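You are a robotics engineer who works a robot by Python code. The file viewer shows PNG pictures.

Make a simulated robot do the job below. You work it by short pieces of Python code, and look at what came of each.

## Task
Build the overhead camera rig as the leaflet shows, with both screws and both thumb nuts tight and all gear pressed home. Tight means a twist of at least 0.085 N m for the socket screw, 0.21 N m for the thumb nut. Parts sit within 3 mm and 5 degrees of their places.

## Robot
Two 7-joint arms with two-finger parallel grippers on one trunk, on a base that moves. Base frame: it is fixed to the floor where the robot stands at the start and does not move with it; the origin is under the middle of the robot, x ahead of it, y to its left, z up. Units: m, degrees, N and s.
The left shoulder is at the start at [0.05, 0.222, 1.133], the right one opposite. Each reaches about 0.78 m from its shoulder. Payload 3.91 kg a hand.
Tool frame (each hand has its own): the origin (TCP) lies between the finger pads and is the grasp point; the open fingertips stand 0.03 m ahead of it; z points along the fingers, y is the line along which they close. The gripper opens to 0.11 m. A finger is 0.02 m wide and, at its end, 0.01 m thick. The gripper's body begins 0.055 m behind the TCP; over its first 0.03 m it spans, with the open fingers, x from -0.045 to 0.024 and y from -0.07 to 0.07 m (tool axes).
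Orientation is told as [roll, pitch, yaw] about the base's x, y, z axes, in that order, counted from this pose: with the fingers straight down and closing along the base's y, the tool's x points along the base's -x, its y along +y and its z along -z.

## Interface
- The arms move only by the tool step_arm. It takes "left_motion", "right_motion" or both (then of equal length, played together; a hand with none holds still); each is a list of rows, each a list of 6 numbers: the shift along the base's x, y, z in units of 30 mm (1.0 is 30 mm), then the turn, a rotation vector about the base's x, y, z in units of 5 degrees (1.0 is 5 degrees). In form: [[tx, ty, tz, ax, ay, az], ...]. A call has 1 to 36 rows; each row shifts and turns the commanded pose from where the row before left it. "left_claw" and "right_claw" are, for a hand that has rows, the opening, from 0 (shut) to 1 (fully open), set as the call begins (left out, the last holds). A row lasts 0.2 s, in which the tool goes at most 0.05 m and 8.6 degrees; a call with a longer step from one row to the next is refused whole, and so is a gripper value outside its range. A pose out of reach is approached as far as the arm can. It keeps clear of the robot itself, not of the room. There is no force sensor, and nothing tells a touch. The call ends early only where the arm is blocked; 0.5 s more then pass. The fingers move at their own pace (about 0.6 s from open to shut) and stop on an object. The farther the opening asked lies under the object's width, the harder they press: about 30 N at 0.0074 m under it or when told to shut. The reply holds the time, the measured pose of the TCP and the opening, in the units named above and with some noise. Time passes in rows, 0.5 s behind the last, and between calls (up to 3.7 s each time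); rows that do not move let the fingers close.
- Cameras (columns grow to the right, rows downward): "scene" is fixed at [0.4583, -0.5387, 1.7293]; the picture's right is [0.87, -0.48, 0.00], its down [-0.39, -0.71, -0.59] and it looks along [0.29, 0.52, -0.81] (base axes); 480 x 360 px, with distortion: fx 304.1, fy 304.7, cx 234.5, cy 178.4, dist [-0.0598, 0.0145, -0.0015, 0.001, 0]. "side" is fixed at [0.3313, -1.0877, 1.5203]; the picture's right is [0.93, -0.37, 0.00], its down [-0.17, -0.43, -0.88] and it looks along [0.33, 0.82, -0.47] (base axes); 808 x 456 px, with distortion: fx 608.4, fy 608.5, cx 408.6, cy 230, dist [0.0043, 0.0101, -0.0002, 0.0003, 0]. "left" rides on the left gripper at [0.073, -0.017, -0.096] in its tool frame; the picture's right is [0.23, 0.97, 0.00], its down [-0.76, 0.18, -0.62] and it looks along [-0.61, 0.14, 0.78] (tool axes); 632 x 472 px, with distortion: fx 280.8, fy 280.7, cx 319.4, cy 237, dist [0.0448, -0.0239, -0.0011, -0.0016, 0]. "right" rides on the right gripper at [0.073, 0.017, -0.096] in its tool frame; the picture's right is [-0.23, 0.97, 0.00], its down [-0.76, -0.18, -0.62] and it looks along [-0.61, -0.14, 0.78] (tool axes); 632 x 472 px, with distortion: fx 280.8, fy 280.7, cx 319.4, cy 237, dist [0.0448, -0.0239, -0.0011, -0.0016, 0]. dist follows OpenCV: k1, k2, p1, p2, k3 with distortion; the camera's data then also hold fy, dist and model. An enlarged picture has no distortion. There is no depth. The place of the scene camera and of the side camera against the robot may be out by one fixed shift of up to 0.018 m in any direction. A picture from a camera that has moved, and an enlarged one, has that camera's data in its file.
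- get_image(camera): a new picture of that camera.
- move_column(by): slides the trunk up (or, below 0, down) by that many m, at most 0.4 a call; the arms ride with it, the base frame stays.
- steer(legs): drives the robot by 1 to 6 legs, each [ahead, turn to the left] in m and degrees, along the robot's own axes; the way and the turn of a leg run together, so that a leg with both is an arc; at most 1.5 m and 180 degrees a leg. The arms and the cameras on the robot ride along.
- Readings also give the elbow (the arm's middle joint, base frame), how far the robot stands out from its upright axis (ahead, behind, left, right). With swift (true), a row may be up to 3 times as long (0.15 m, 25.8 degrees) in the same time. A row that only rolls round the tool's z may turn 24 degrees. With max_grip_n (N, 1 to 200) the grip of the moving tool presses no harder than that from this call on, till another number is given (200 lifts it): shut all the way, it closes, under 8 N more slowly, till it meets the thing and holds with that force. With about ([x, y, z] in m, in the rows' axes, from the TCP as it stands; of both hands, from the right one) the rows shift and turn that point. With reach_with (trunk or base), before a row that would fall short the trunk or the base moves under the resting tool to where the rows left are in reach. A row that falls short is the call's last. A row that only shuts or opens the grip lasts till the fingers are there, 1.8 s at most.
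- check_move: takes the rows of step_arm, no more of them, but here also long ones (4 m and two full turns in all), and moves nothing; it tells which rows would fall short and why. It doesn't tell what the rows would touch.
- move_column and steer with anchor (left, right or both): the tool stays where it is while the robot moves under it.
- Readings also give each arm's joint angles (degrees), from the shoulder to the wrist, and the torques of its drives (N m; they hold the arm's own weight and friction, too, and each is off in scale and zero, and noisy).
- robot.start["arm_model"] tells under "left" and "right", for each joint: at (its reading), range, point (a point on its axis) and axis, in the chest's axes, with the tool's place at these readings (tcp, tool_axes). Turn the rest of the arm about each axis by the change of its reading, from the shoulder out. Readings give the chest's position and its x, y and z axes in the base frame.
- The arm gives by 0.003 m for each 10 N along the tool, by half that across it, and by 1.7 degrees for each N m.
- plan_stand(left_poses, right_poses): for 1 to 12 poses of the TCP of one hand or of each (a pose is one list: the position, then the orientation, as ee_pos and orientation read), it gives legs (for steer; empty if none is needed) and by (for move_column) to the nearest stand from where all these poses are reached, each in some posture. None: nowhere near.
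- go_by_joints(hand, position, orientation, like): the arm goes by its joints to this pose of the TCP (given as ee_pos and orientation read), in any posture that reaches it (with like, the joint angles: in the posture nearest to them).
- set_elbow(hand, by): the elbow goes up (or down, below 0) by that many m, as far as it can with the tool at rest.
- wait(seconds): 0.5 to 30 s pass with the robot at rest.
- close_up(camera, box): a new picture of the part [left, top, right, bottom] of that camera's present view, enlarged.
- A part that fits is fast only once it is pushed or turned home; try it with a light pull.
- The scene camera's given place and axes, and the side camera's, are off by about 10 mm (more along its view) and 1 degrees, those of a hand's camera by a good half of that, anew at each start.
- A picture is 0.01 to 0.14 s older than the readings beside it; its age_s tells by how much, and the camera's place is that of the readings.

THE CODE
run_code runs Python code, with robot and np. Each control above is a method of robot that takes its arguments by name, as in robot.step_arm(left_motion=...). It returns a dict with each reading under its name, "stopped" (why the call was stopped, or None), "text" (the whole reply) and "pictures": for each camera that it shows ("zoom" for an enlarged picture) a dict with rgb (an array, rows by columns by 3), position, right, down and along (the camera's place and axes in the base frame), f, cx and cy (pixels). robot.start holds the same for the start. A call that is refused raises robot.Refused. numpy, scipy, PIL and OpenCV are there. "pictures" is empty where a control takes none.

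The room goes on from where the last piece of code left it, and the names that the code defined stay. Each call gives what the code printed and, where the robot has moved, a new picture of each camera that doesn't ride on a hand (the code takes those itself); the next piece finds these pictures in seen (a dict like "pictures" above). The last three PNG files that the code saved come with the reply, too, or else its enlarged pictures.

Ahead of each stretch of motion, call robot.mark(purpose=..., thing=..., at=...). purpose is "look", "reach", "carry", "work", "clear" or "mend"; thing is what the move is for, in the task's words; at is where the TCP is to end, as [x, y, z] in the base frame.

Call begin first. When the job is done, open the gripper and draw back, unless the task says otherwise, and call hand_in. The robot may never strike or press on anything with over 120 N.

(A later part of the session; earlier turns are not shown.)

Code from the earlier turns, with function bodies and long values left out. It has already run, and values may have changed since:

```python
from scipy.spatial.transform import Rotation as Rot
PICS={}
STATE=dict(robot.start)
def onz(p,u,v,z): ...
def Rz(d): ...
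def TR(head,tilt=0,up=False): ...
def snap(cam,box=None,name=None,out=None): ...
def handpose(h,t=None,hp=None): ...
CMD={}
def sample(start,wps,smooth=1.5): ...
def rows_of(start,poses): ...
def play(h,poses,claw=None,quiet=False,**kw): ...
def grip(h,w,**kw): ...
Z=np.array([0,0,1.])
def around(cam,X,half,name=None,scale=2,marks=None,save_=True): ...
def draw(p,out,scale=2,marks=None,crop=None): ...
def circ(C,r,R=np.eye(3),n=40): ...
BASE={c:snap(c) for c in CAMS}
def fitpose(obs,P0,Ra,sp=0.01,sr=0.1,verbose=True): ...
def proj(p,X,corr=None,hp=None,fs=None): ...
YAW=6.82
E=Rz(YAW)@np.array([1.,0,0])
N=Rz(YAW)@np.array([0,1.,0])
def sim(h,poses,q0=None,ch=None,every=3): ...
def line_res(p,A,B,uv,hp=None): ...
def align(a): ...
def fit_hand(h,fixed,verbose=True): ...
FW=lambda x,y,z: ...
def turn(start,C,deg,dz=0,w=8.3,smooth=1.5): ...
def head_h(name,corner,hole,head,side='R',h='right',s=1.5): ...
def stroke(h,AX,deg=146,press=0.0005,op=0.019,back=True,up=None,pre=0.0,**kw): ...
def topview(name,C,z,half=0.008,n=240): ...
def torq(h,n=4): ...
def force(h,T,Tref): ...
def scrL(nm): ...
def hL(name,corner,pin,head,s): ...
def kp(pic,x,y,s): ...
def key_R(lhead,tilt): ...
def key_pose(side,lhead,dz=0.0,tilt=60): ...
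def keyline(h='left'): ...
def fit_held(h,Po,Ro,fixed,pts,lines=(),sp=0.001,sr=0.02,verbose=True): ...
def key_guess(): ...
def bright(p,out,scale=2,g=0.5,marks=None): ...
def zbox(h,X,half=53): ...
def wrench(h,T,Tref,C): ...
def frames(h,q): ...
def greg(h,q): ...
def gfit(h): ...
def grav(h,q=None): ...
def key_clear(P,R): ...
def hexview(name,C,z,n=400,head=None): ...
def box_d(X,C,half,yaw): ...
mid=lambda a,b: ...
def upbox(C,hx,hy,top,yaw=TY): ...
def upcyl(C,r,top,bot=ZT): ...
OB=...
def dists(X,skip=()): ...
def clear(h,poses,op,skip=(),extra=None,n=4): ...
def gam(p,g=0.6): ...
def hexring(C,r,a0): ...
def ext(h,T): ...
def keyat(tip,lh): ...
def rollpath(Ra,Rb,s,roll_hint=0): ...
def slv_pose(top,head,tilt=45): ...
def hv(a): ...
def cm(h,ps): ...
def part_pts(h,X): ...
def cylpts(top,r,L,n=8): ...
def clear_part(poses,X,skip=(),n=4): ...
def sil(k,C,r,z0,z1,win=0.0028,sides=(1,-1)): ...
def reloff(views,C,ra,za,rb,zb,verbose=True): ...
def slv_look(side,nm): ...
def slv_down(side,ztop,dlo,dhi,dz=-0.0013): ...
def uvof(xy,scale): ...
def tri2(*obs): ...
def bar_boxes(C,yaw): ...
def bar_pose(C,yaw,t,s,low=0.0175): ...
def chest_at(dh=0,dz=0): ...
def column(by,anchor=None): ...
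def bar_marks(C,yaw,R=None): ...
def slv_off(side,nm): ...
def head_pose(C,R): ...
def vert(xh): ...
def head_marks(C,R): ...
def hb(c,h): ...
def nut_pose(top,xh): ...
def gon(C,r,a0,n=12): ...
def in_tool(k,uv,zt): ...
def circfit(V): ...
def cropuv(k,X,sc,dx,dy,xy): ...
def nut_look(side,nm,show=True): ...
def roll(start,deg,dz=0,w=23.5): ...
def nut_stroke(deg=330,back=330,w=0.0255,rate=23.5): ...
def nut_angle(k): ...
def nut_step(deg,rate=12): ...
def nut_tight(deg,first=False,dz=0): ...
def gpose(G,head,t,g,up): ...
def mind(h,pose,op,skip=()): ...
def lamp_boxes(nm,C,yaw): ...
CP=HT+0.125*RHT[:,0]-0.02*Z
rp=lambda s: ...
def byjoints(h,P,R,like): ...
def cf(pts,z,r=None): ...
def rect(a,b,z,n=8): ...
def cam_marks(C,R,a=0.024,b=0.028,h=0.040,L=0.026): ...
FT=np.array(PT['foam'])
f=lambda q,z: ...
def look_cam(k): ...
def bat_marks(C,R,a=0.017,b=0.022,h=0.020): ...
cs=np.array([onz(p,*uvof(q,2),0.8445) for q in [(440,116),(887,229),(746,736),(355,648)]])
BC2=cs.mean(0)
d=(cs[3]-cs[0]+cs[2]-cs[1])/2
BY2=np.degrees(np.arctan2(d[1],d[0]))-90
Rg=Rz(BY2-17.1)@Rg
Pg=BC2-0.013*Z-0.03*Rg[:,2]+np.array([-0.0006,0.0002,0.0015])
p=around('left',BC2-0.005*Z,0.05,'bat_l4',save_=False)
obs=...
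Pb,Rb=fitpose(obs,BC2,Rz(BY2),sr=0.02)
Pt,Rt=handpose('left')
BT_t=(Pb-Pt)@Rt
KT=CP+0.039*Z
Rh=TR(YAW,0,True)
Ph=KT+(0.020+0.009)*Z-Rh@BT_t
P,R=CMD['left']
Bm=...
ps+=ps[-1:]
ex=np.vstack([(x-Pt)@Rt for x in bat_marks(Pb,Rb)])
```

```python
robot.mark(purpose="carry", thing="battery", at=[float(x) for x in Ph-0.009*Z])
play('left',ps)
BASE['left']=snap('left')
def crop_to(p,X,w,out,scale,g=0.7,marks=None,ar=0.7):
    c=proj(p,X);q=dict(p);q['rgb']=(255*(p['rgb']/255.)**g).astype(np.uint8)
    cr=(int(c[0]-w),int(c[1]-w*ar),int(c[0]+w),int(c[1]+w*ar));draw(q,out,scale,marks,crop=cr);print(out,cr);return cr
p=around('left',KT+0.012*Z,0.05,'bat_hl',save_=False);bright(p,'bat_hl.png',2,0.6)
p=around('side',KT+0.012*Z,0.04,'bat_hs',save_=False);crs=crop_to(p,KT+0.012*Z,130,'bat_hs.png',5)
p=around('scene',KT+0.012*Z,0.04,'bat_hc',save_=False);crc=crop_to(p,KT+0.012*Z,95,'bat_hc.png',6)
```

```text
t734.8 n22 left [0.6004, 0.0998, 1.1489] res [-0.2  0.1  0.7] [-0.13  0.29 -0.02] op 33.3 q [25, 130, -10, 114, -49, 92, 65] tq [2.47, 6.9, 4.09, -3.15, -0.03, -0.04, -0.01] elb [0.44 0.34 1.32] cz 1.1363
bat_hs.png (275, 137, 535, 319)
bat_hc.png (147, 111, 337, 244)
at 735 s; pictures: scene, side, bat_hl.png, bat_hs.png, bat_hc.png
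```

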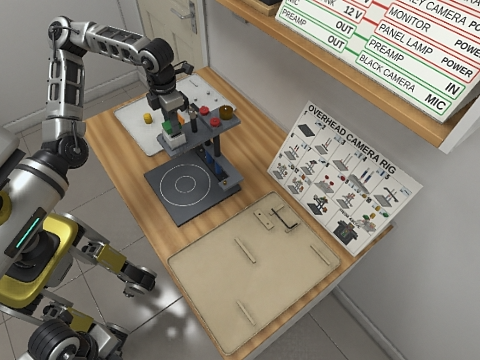

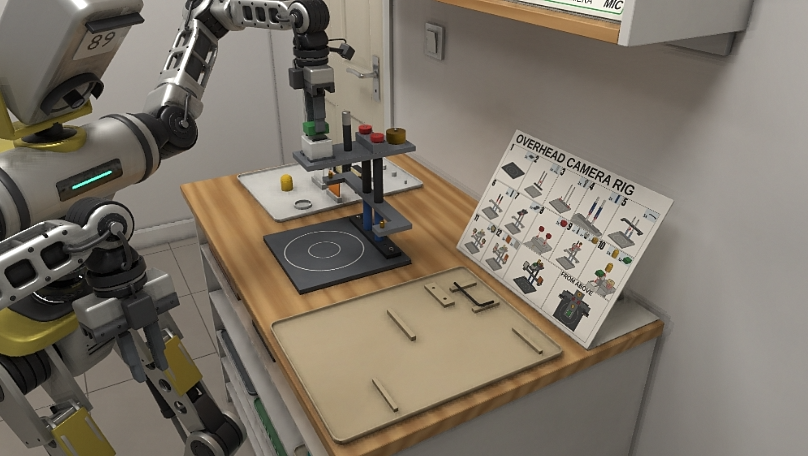

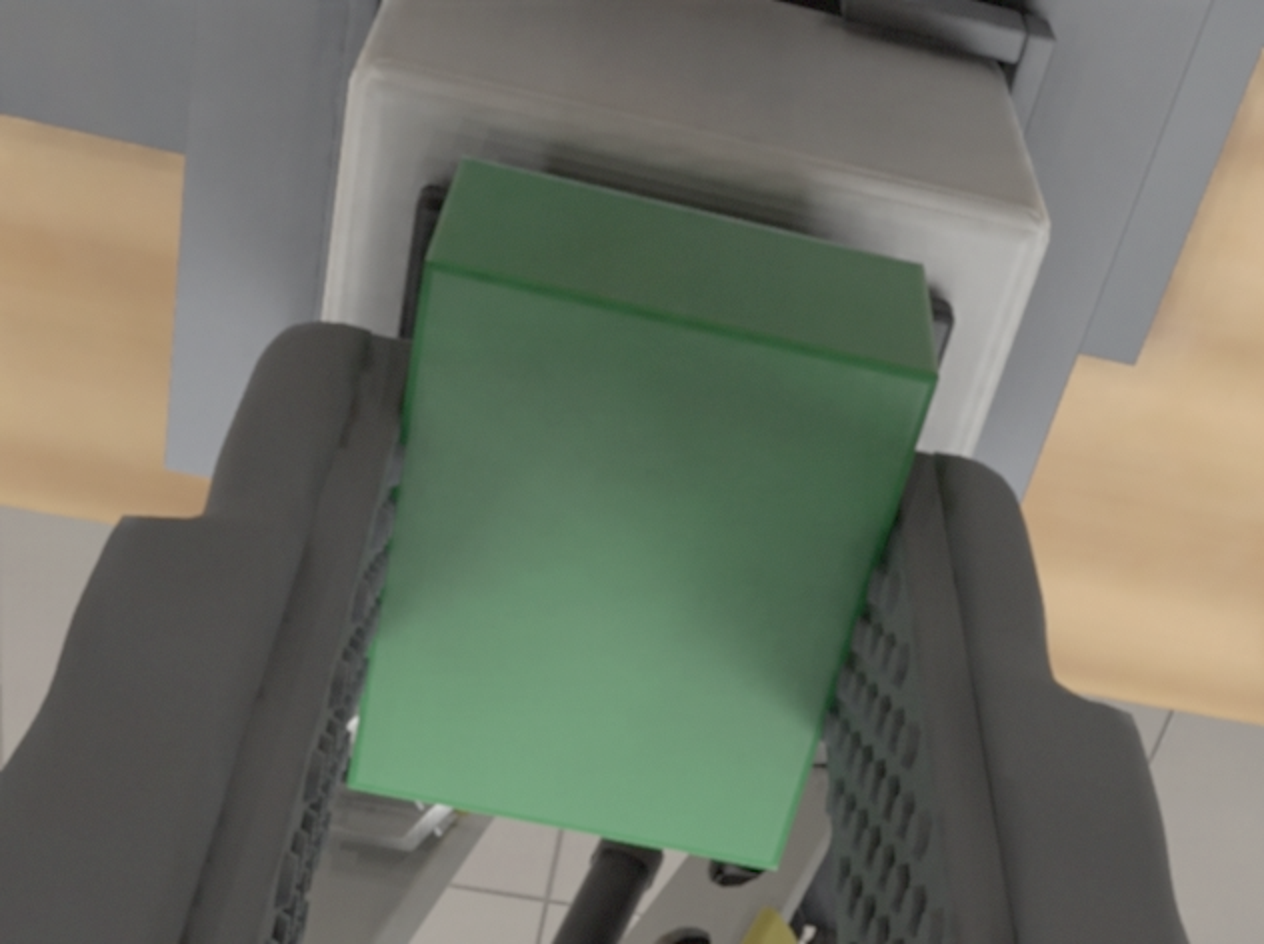

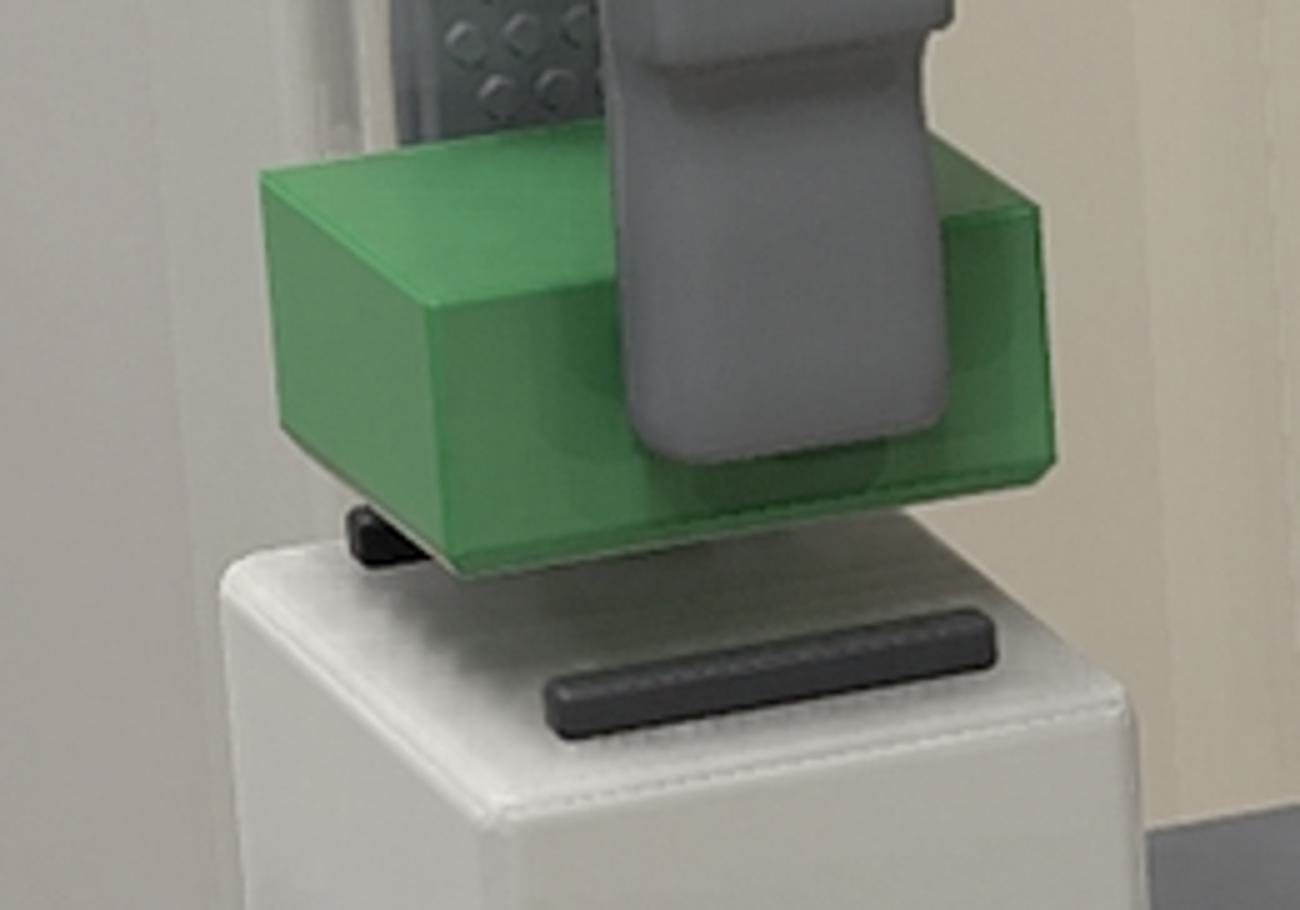

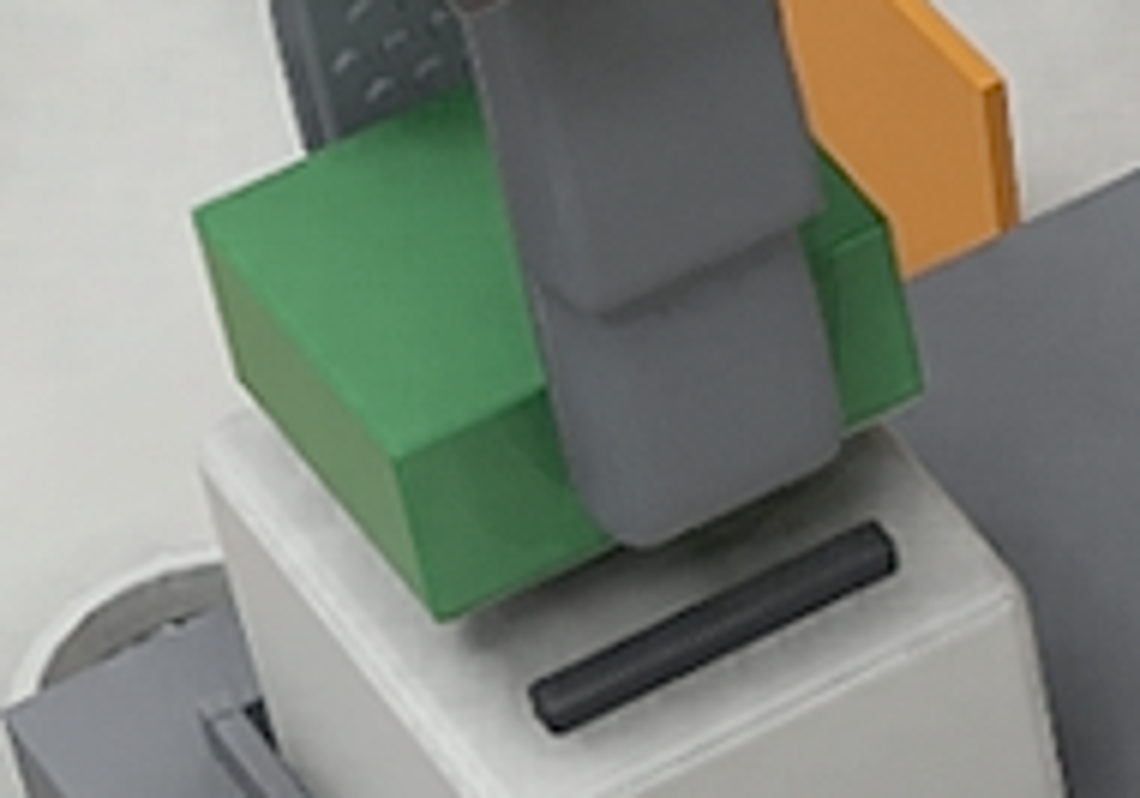

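```python
def cu(q,cr,s): return (q[0]/s+cr[0]-0.5,q[1]/s+cr[1]-0.5)
a,b,h=.022,.017,-.0185
obs=[('bat_hl',X,uvof(q,2)) for X,q in [((a,b,0),(425,264)),((a,-b,0),(938,376)),((-a,-b,0),(777,870)),((-a,b,0),(347,788)),((a,b,h),(464,160)),((a,-b,h),(922,264))]]
obs+=[('bat_hs',X,cu(q,crs,5)) for X,q in [((-a,b,0),(259,172)),((-a,-b,0),(428,308)),((a,-b,0),(1041,205)),((-a,b,h),(280,430)),((-a,-b,h),(446,562)),((a,-b,h),(1056,463))]]
obs+=[('bat_hc',X,cu(q,crc,6)) for X,q in [((-a,b,0),(190,213)),((-a,-b,0),(398,458)),((a,-b,0),(887,224)),((-a,b,h),(241,383)),((-a,-b,h),(436,622)),((a,-b,h),(924,392))]]
Pb,Rb=fitpose(obs,KT+0.029*Z,Rz(YAW))
for sub in ('bat_hl','bat_hs','bat_hc'):
    print(sub,np.round(np.mean([proj(PICS[k],Pb+Rb@np.array(X))-np.array(u) for k,X,u in obs if k==sub],0),2))
obs2=[('bat_hl',(.0157,.0208,.003),uvof((420,186),2)),('bat_hl',(.0157,-.0208,.003),uvof((955,305),2)),('bat_hl',(.0235,.0275,-.001),uvof((352,66),2)),('bat_hl',(.0235,-.0275,-.001),uvof((1049,220),2)),
('bat_hs',(0,-.0192,.002),cu((771,672),crs,5)),('bat_hc',(0,-.0192,.002),cu((714,627),crc,6)),('bat_hs',(-.0145,.0192,.002),cu((365,537),crs,5)),('bat_hs',(-.0145,-.0192,.002),cu((565,705),crs,5)),('bat_hs',(.0145,-.0192,.002),cu((978,638),crs,5))]
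Pk,Rk=fitpose(obs2,KT,Rz(YAW),sr=0.01)
print('rel',(Pb-Pk)@Rz(YAW)*1000)
```

```text
d mm [0.71 0.2  2.3 ] d deg [-1.34  0.11  0.18] res px [2.1 1.9 0.4 0.3 4.8 2.7 1.6 1.8 1.  0.9 0.5 0.1 0.9 1.3 0.7 1.1 2.  1.2] sd [0.08 0.06 0.09]
bat_hl [ 0.21 -1.26]
bat_hs [-0.62 -0.46]
bat_hc [-0.05  1.1 ]
d mm [-0.37 -1.26  1.07] d deg [-0.08  0.52  0.48] res px [3.8 4.2 5.6 4.1 0.6 1.  0.6 0.4 2.3] sd [0.21 0.23 0.15]
rel [ 1.08    1.459  30.2267]
at 735 s; pictures: none, as the robot has not moved
```

```python
p=PICS['bat_hl']
f=lambda q,z:np.round((onz(p,*uvof(q,2),KT[2]+z)-KT)@Rz(YAW)*1000,2)
print('shoulder',f((464,160),0.0122),f((922,264),0.0130))
print('top',f((425,264),0.0305),f((938,376),0.0313),f((777,870),0.0313),f((347,788),0.0305))
print('rails',f((419,200),0.0035),f((954,318),0.0035))
print('body',f((349,85),-0.001),f((1049,235),-0.001),f((324,310),-0.001),f((981,445),-0.001))
```

```text
shoulder [21.95 16.53 12.2 ] [ 22.29 -17.08  13.  ]
top [22.23 17.17 30.5 ] [ 22.63 -16.56  31.3 ] [-21.56 -16.92  31.3 ] [-21.67  17.12  30.5 ]
rails [14.47 19.76  3.5 ] [ 14.6  -22.84   3.5 ]
body [20.28 26.42 -1.  ] [ 21.21 -29.11  -1.  ] [ 1.44 26.3  -1.  ] [  1.93 -29.68  -1.  ]
at 735 s; pictures: none, as the robot has not moved
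```

```python
E0=ext('left',STATE['left_joint torques'])
P,R=CMD['left'];Cb=Pb-0.02*Z;dR=Rot.from_rotvec(np.radians(1.1)*E).as_matrix()
P1=Cb+dR@(P-Cb)-0.0008*E-0.00125*N-0.002*Z;R1=dR@R
robot.mark(purpose="work", thing="battery", at=[float(x) for x in P1-0.0082*Z])
ps=sample(CMD['left'],[(P1,R1,1.5),(P1-0.0135*Z,R1,2.5)])
play('left',ps)
force('left',ext('left',STATE['left_joint torques']),E0)
p=around('side',KT+0.012*Z,0.04,'bat_s5',save_=False);crop_to(p,KT+0.012*Z,130,'bat_s5.png',5)
P,R=CMD['left'];dz=STATE['left_ee_pos'][2]-P[2]
```

```text
t736.7 n9 left [0.6003, 0.098, 1.1393] res [0.2 0.4 6.7] [-0.06 -0.31 -0.02] op 33.3 q [24, 130, -11, 115, -50, 91, 66] tq [0.5, 4.24, 0.94, -0.7, 0.05, -0.3, 0.05] elb [0.44 0.34 1.32] cz 1.1359
force of the hand [  0.3  -0.9 -13.6]
bat_s5.png (275, 137, 535, 319)
at 737 s; pictures: scene, side, bat_s5.png
```

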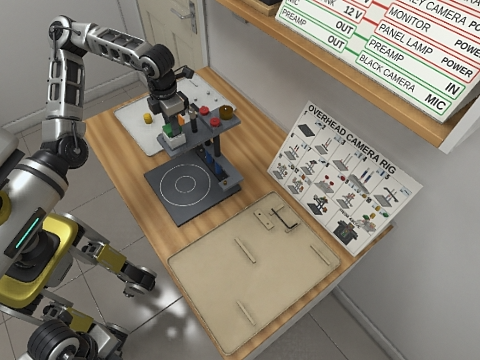

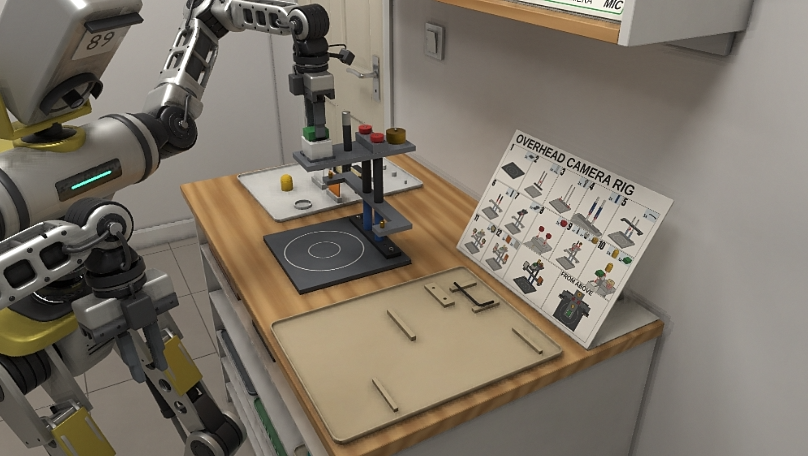

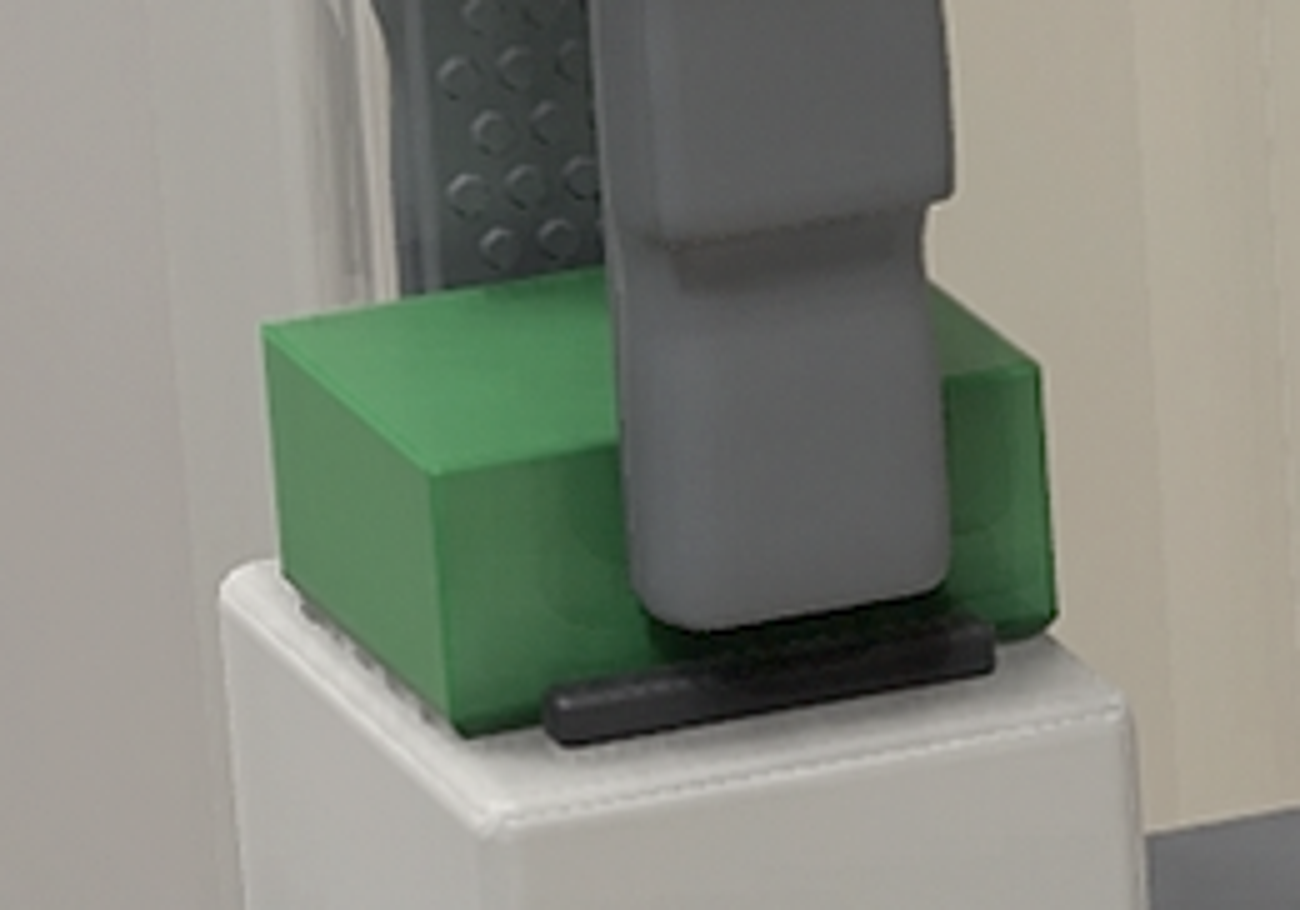

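```python
P,R=CMD['left']
play('left',[(P+d*Z,R) for d in (0.004,0.007,0.0088)])
force('left',ext('left',STATE['left_joint torques']),E0)
p=around('side',KT+0.012*Z,0.04,'bat_s6',save_=False);crop_to(p,KT+0.012*Z,130,'bat_s6.png',5)
look_cam('cam_s10')
```

```text
t737.5 n3 left [0.6019, 0.0987, 1.1393] res [ 1.8  1.1 -2.1] [ 0.08  0.21 -0.12] op 33.3 q [24, 130, -10, 115, -50, 91, 66] tq [2.88, 6.74, 4.45, -3.7, 0.05, -0.23, -0.05] elb [0.44 0.33 1.32] cz 1.1361
force of the hand [ 0.4 -1.   1.3]
bat_s6.png (275, 137, 535, 319)
at 737 s; pictures: scene, side, bat_s6.png, cam_s10.png
```

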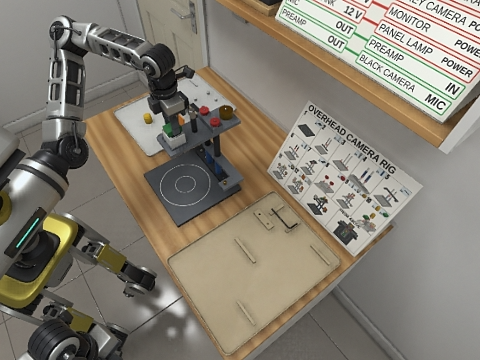

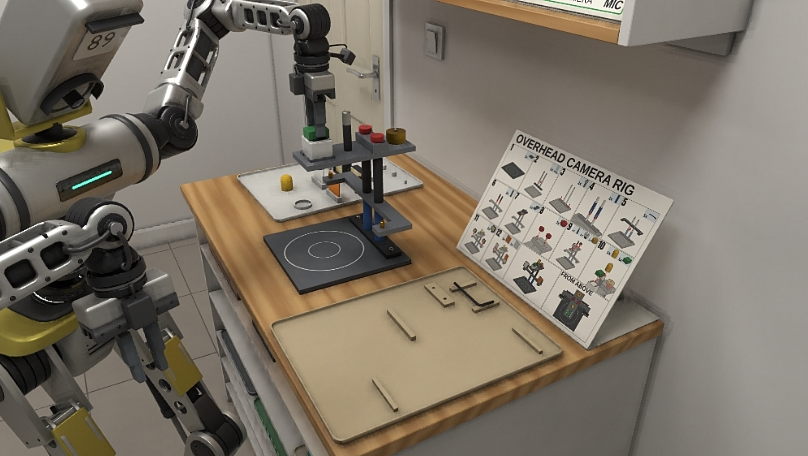

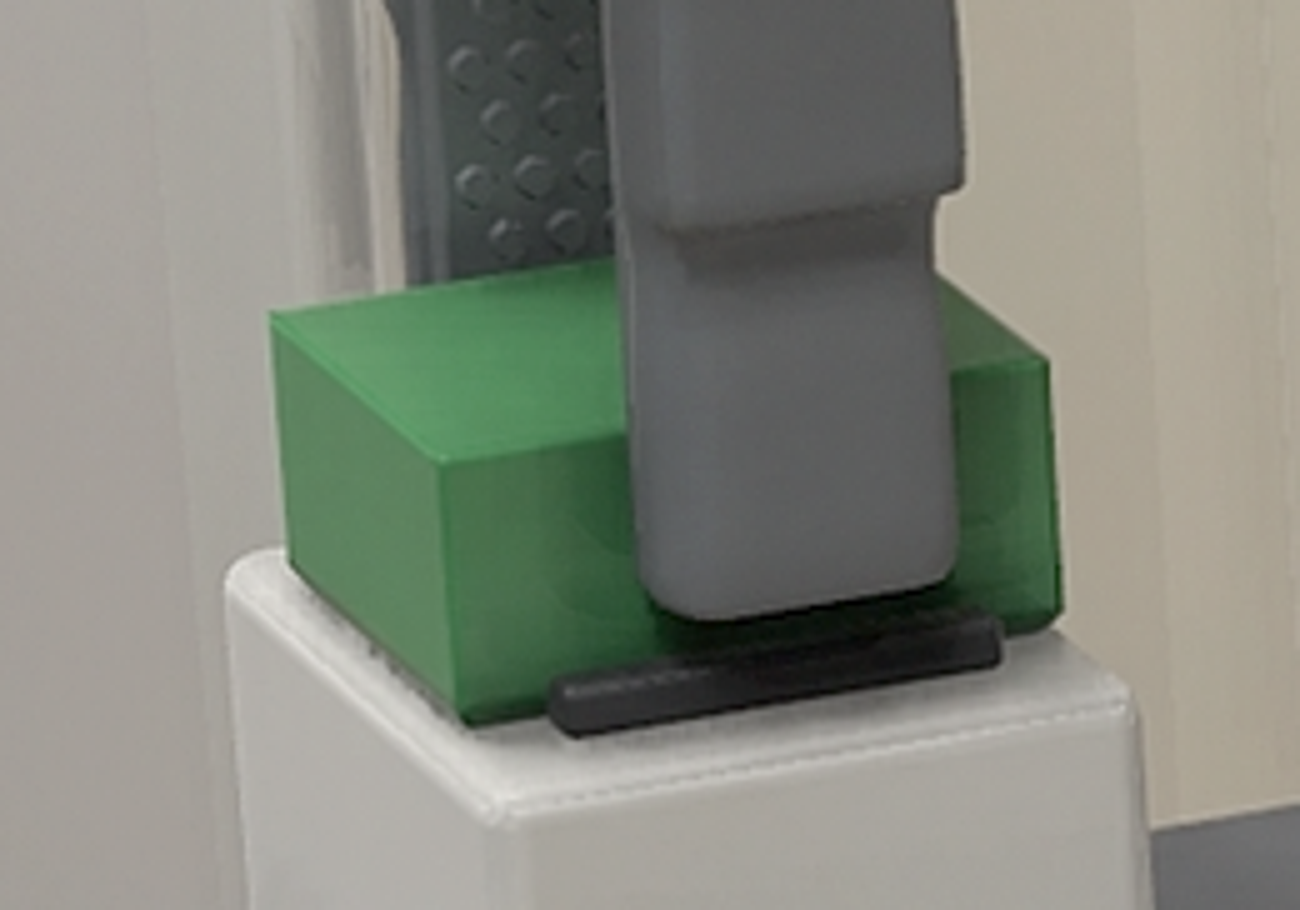

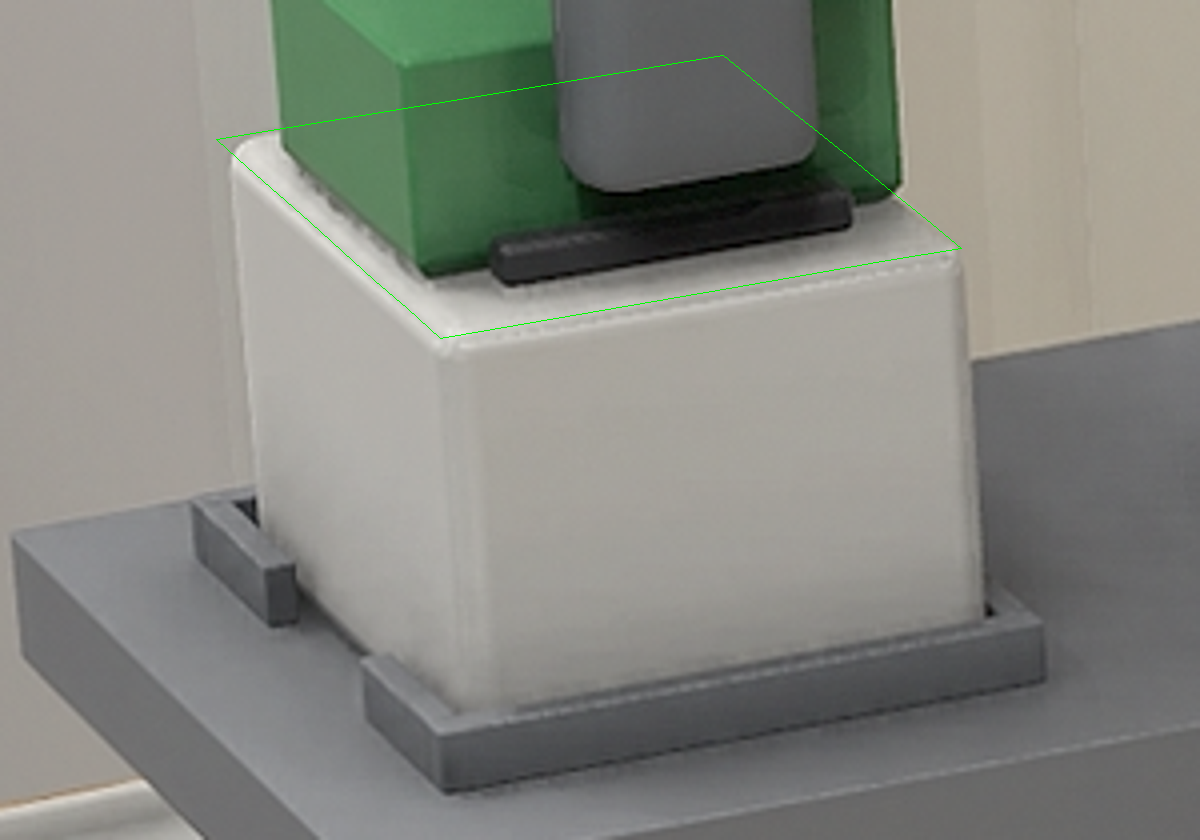

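```python
P,R=CMD['left']
play('left',[(P+d*Z,R) for d in (0.0015,)])
force('left',ext('left',STATE['left_joint torques']),E0)
look_cam('cam_s11')
```

```text
t737.9 n1 left [0.6008, 0.0974, 1.1418] res [ 0.7 -0.2 -1.1] [ 0.09  0.11 -0.12] op 33.3 q [24, 130, -10, 114, -50, 91, 66] tq [3.29, 7.54, 4.81, -3.88, 0.25, -0.38, -0.02] elb [0.44 0.34 1.32] cz 1.1363
force of the hand [-0.  -1.9  3.1]
at 738 s; pictures: scene, side, cam_s11.png
```

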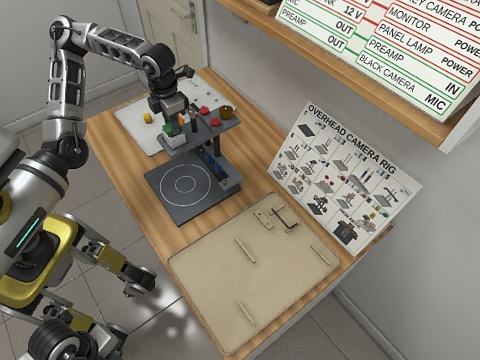

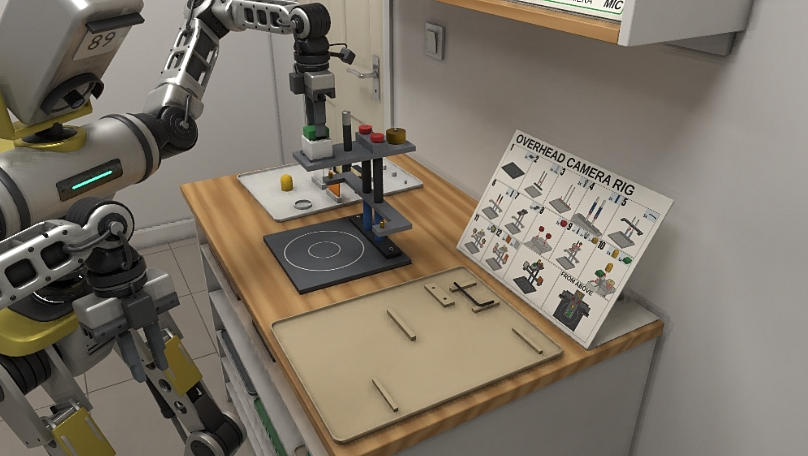

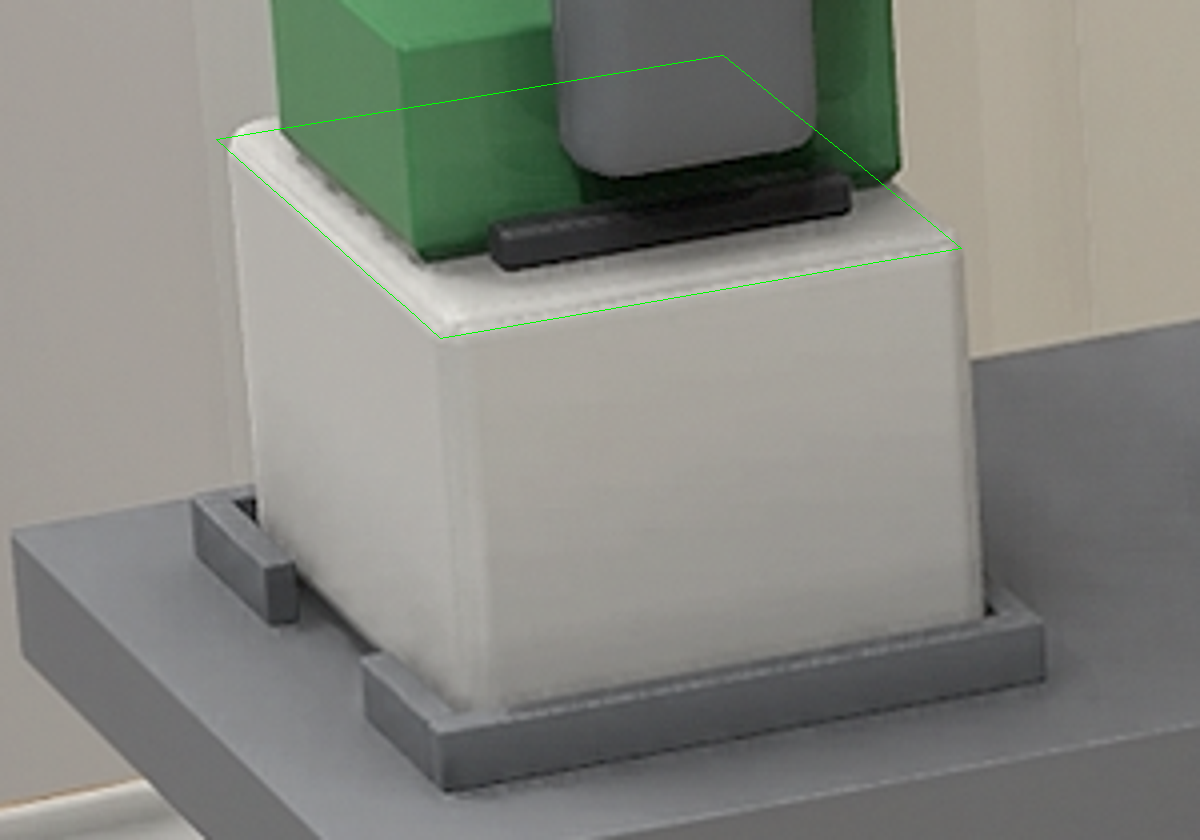

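```python
P,R=CMD['left']
robot.mark(purpose="carry", thing="battery", at=[float(x) for x in P-0.0035*Z])
play('left',[(P-d*Z,R) for d in (0.002,0.0038)])
force('left',ext('left',STATE['left_joint torques']),E0)
OB['bat']=('b',KT+0.010*Z,np.array([0.022,0.017,0.010]),YAW)
ps_=around('side',FT-0.02*Z,0.04,'foam_s',save_=False);pc_=around('scene',FT-0.02*Z,0.04,'foam_c',save_=False)
def foam_marks(B,R=np.eye(3)): return [circ([0,0,z],r)@R.T+B for z,r in [(0,0.015),(0.027,0.016),(0.033,0.016),(0.041,0.009)]]
FB=np.array([0.5905,0.4770,0.8240])
c1=crop_to(ps_,FB+0.02*Z,80,'foam_s.png',7,marks=foam_marks(FB),ar=0.9);c2=crop_to(pc_,FB+0.02*Z,60,'foam_c.png',8,marks=foam_marks(FB),ar=0.9);draw(PICS['foam_l'],'foam_l.png',2,foam_marks(FB))
```

```text
t738.6 n2 left [0.6005, 0.098, 1.1391] res [ 0.4  0.4 -0. ] [ 0.1   0.01 -0.12] op 33.3 q [24, 130, -10, 115, -50, 91, 66] tq [3.38, 6.88, 3.87, -2.94, 0.15, -0.53, 0.02] elb [0.44 0.33 1.32] cz 1.1364
force of the hand [ 0.3 -2.1 -0.7]
foam_s.png (325, 157, 485, 301)
foam_c.png (181, 126, 301, 234)
at 739 s; pictures: scene, side, foam_s.png, foam_c.png, foam_l.png
```

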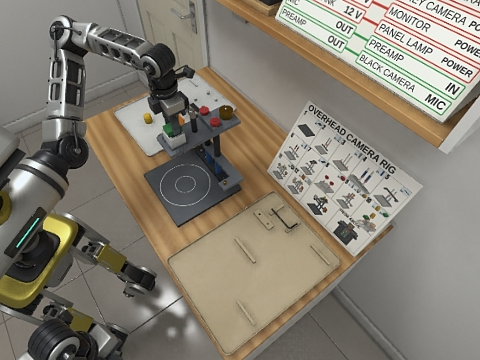

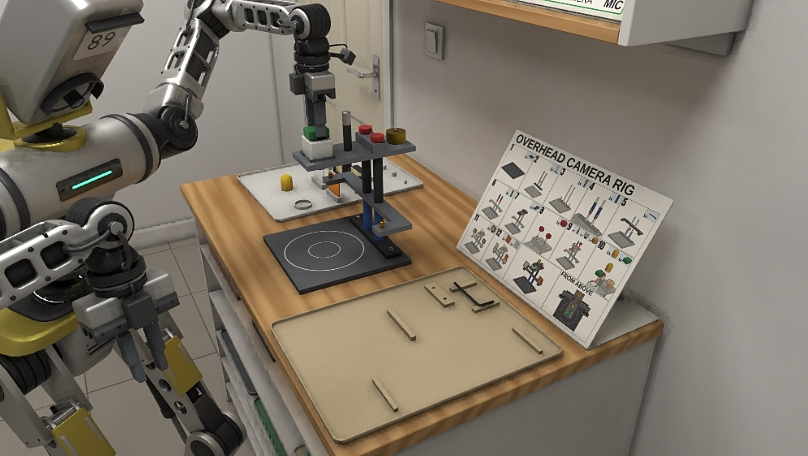

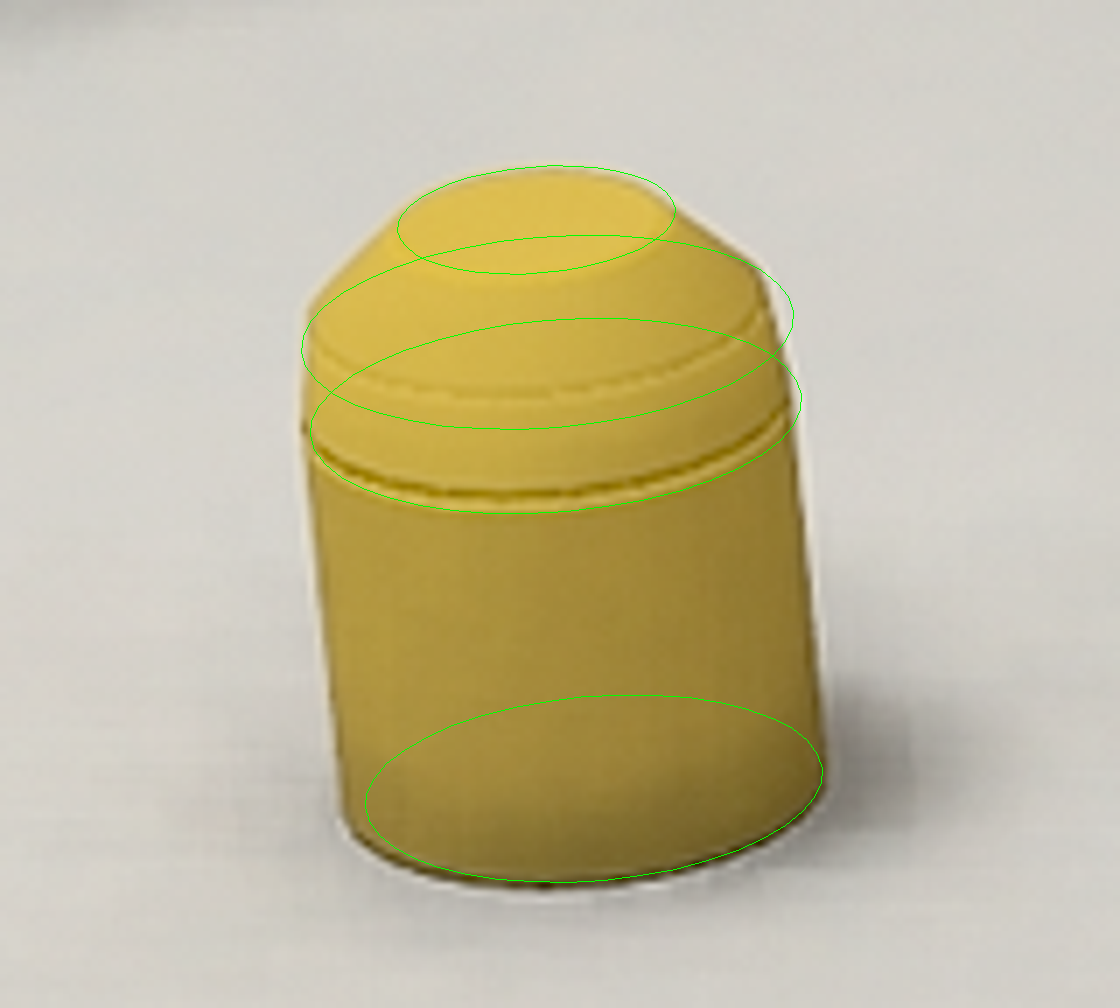

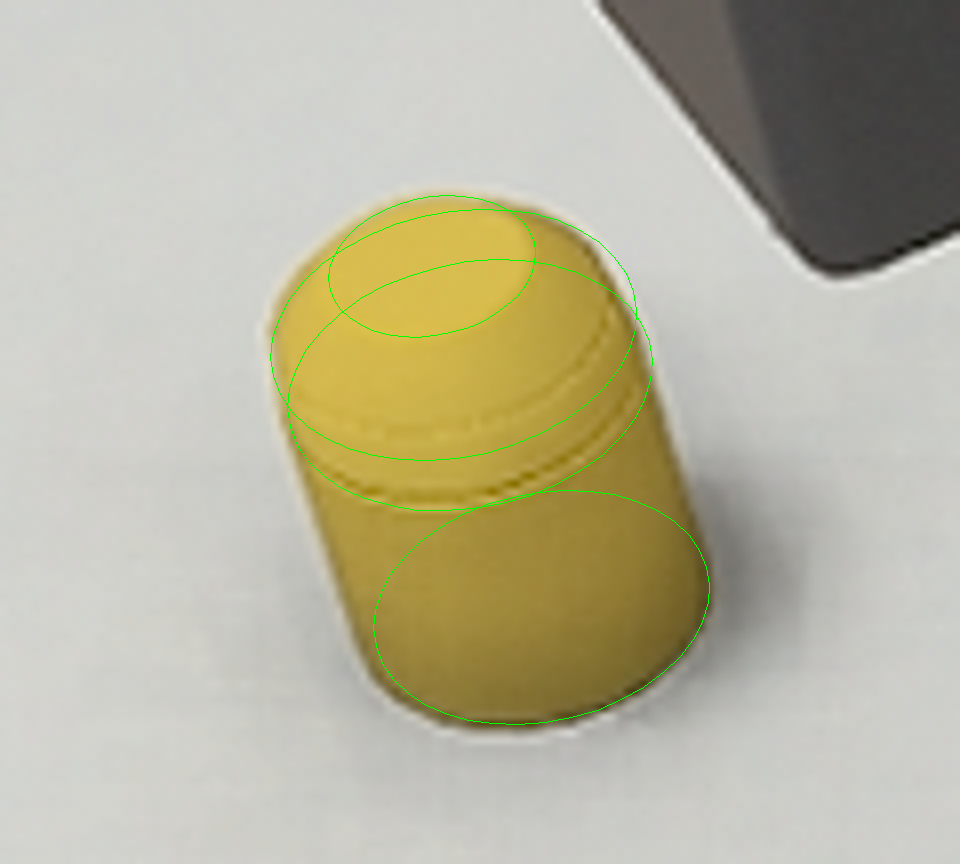

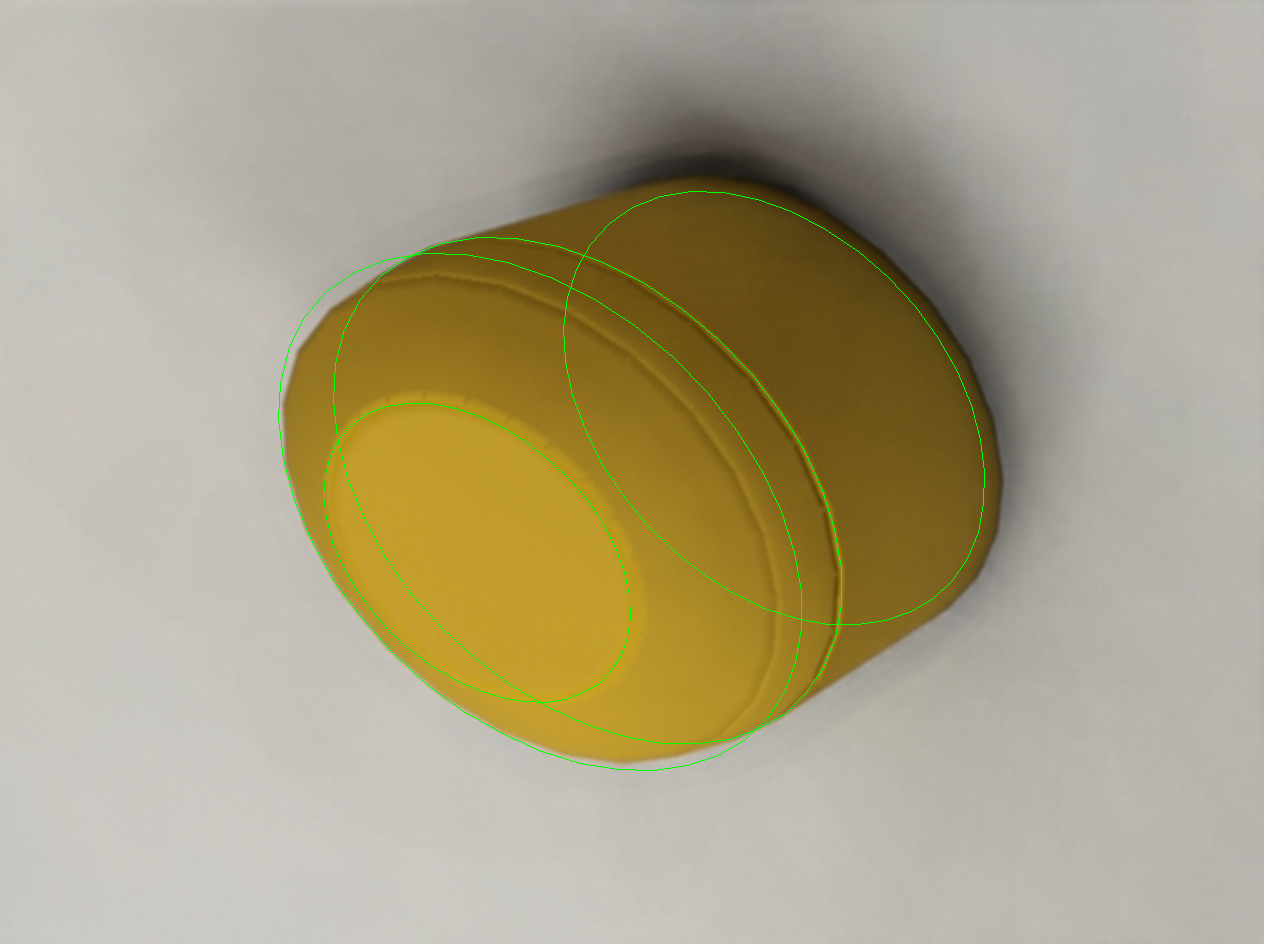

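```python
FB=np.array([0.5903,0.4770,0.8240]);OB['foam']=upcyl(FB,0.016,0.865)
def foam_marks(B,R=np.eye(3)): return [circ([0,0,z],r)@R.T+B for z,r in [(0,0.016),(0.028,0.016),(0.0345,0.015),(0.041,0.009)]]
Rg=TR(15,0,True);Pg=FB+0.035*Z
P,R=CMD['left']
A=[(P+0.035*Z,R,18),(np.array([0.61,0.20,1.18]),TR(9,0,True),38),(np.array([0.635,0.33,1.12]),TR(12,0,True),42),(np.array([0.60,0.455,0.99]),Rg,42),(Pg+0.06*Z,Rg,35)]
ps=sample(CMD['left'],A);ps+=ps[-1:]
q=sim('left',ps,every=4);m=clear('left',ps[3:],0.046,n=6);clear('left',ps[:3],0.046,n=6)
r=robot.check_move(left_motion=rows_of(CMD['left'],ps));print(r['text'])
if m>0.008 and 'every row is in reach' in r['text']:
    robot.mark(purpose="clear", thing="battery", at=[float(x) for x in P+0.035*Z])
    grip('left',0.046)
    robot.mark(purpose="reach", thing="foam", at=[float(x) for x in Pg])
    play('left',ps)
    BASE['left']=snap('left',name='foam_p',out='foam_p.png')
    around('left',FB+0.02*Z,0.04,'foam_l2',marks=foam_marks(FB))
    look_cam('cam_s12')
```

```text
0 [ 24. 131. -10. 114. -49.  92.  66.] err 0.0 elb [0.44 0.33 1.32] wr [0.6  0.09 1.33]
4 [ 40. 132. -21. 108. -52. 102.  55.] err 0.0 elb [0.41 0.37 1.3 ] wr [0.61 0.17 1.37]
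8 [ 59. 135. -50. 100. -66. 101.  34.] err 0.0 elb [0.36 0.4  1.25] wr [0.63 0.32 1.31]
12 [ 72. 141. -78.  96. -76.  89.  17.] err 0.0 elb [0.32 0.42 1.21] wr [0.61 0.43 1.21]
16 [ 81. 141. -97.  90. -83.  77.   9.] err 0.0 elb [0.31 0.43 1.17] wr [0.59 0.48 1.11]
17 [ 81. 141. -97.  90. -83.  77.   9.] err 0.0 elb [0.31 0.43 1.17] wr [0.59 0.48 1.11]
clear: foam 25.0@13, bat 26.7@0, mic 40.3@0, camera 42.7@0, table 65.5@13, white 74.0@12
clear: bat 4.6@0, camera 11.0@0, frame 47.9@0, mic 48.5@2, head 53.9@0, mpin 70.3@0
every row is in reach
t739.2 n1 left [0.5985, 0.0964, 1.1397] res [-1.6 -1.2  0.6] [ 0.11 -0.09 -0.12] op 46.0 q [24, 130, -10, 115, -50, 91, 66] tq [3.45, 6.52, 3.56, -3.25, -0.02, 0.05, -0.05] elb [0.44 0.33 1.32] cz 1.1364
t743.1 n18 left [0.5896, 0.4765, 0.9181] res [-0.7 -0.5 -0.9] [ 0.   0.  -0.3] op 46.0 q [79, 141, -97, 90, -81, 76, 9] tq [-6.1, 2.17, 5.35, -0.56, -0.07, -0.04, 0.04] elb [0.31 0.43 1.17] cz 1.1361
at 743 s; pictures: scene, side, foam_p.png, foam_l2.png, cam_s12.png
```

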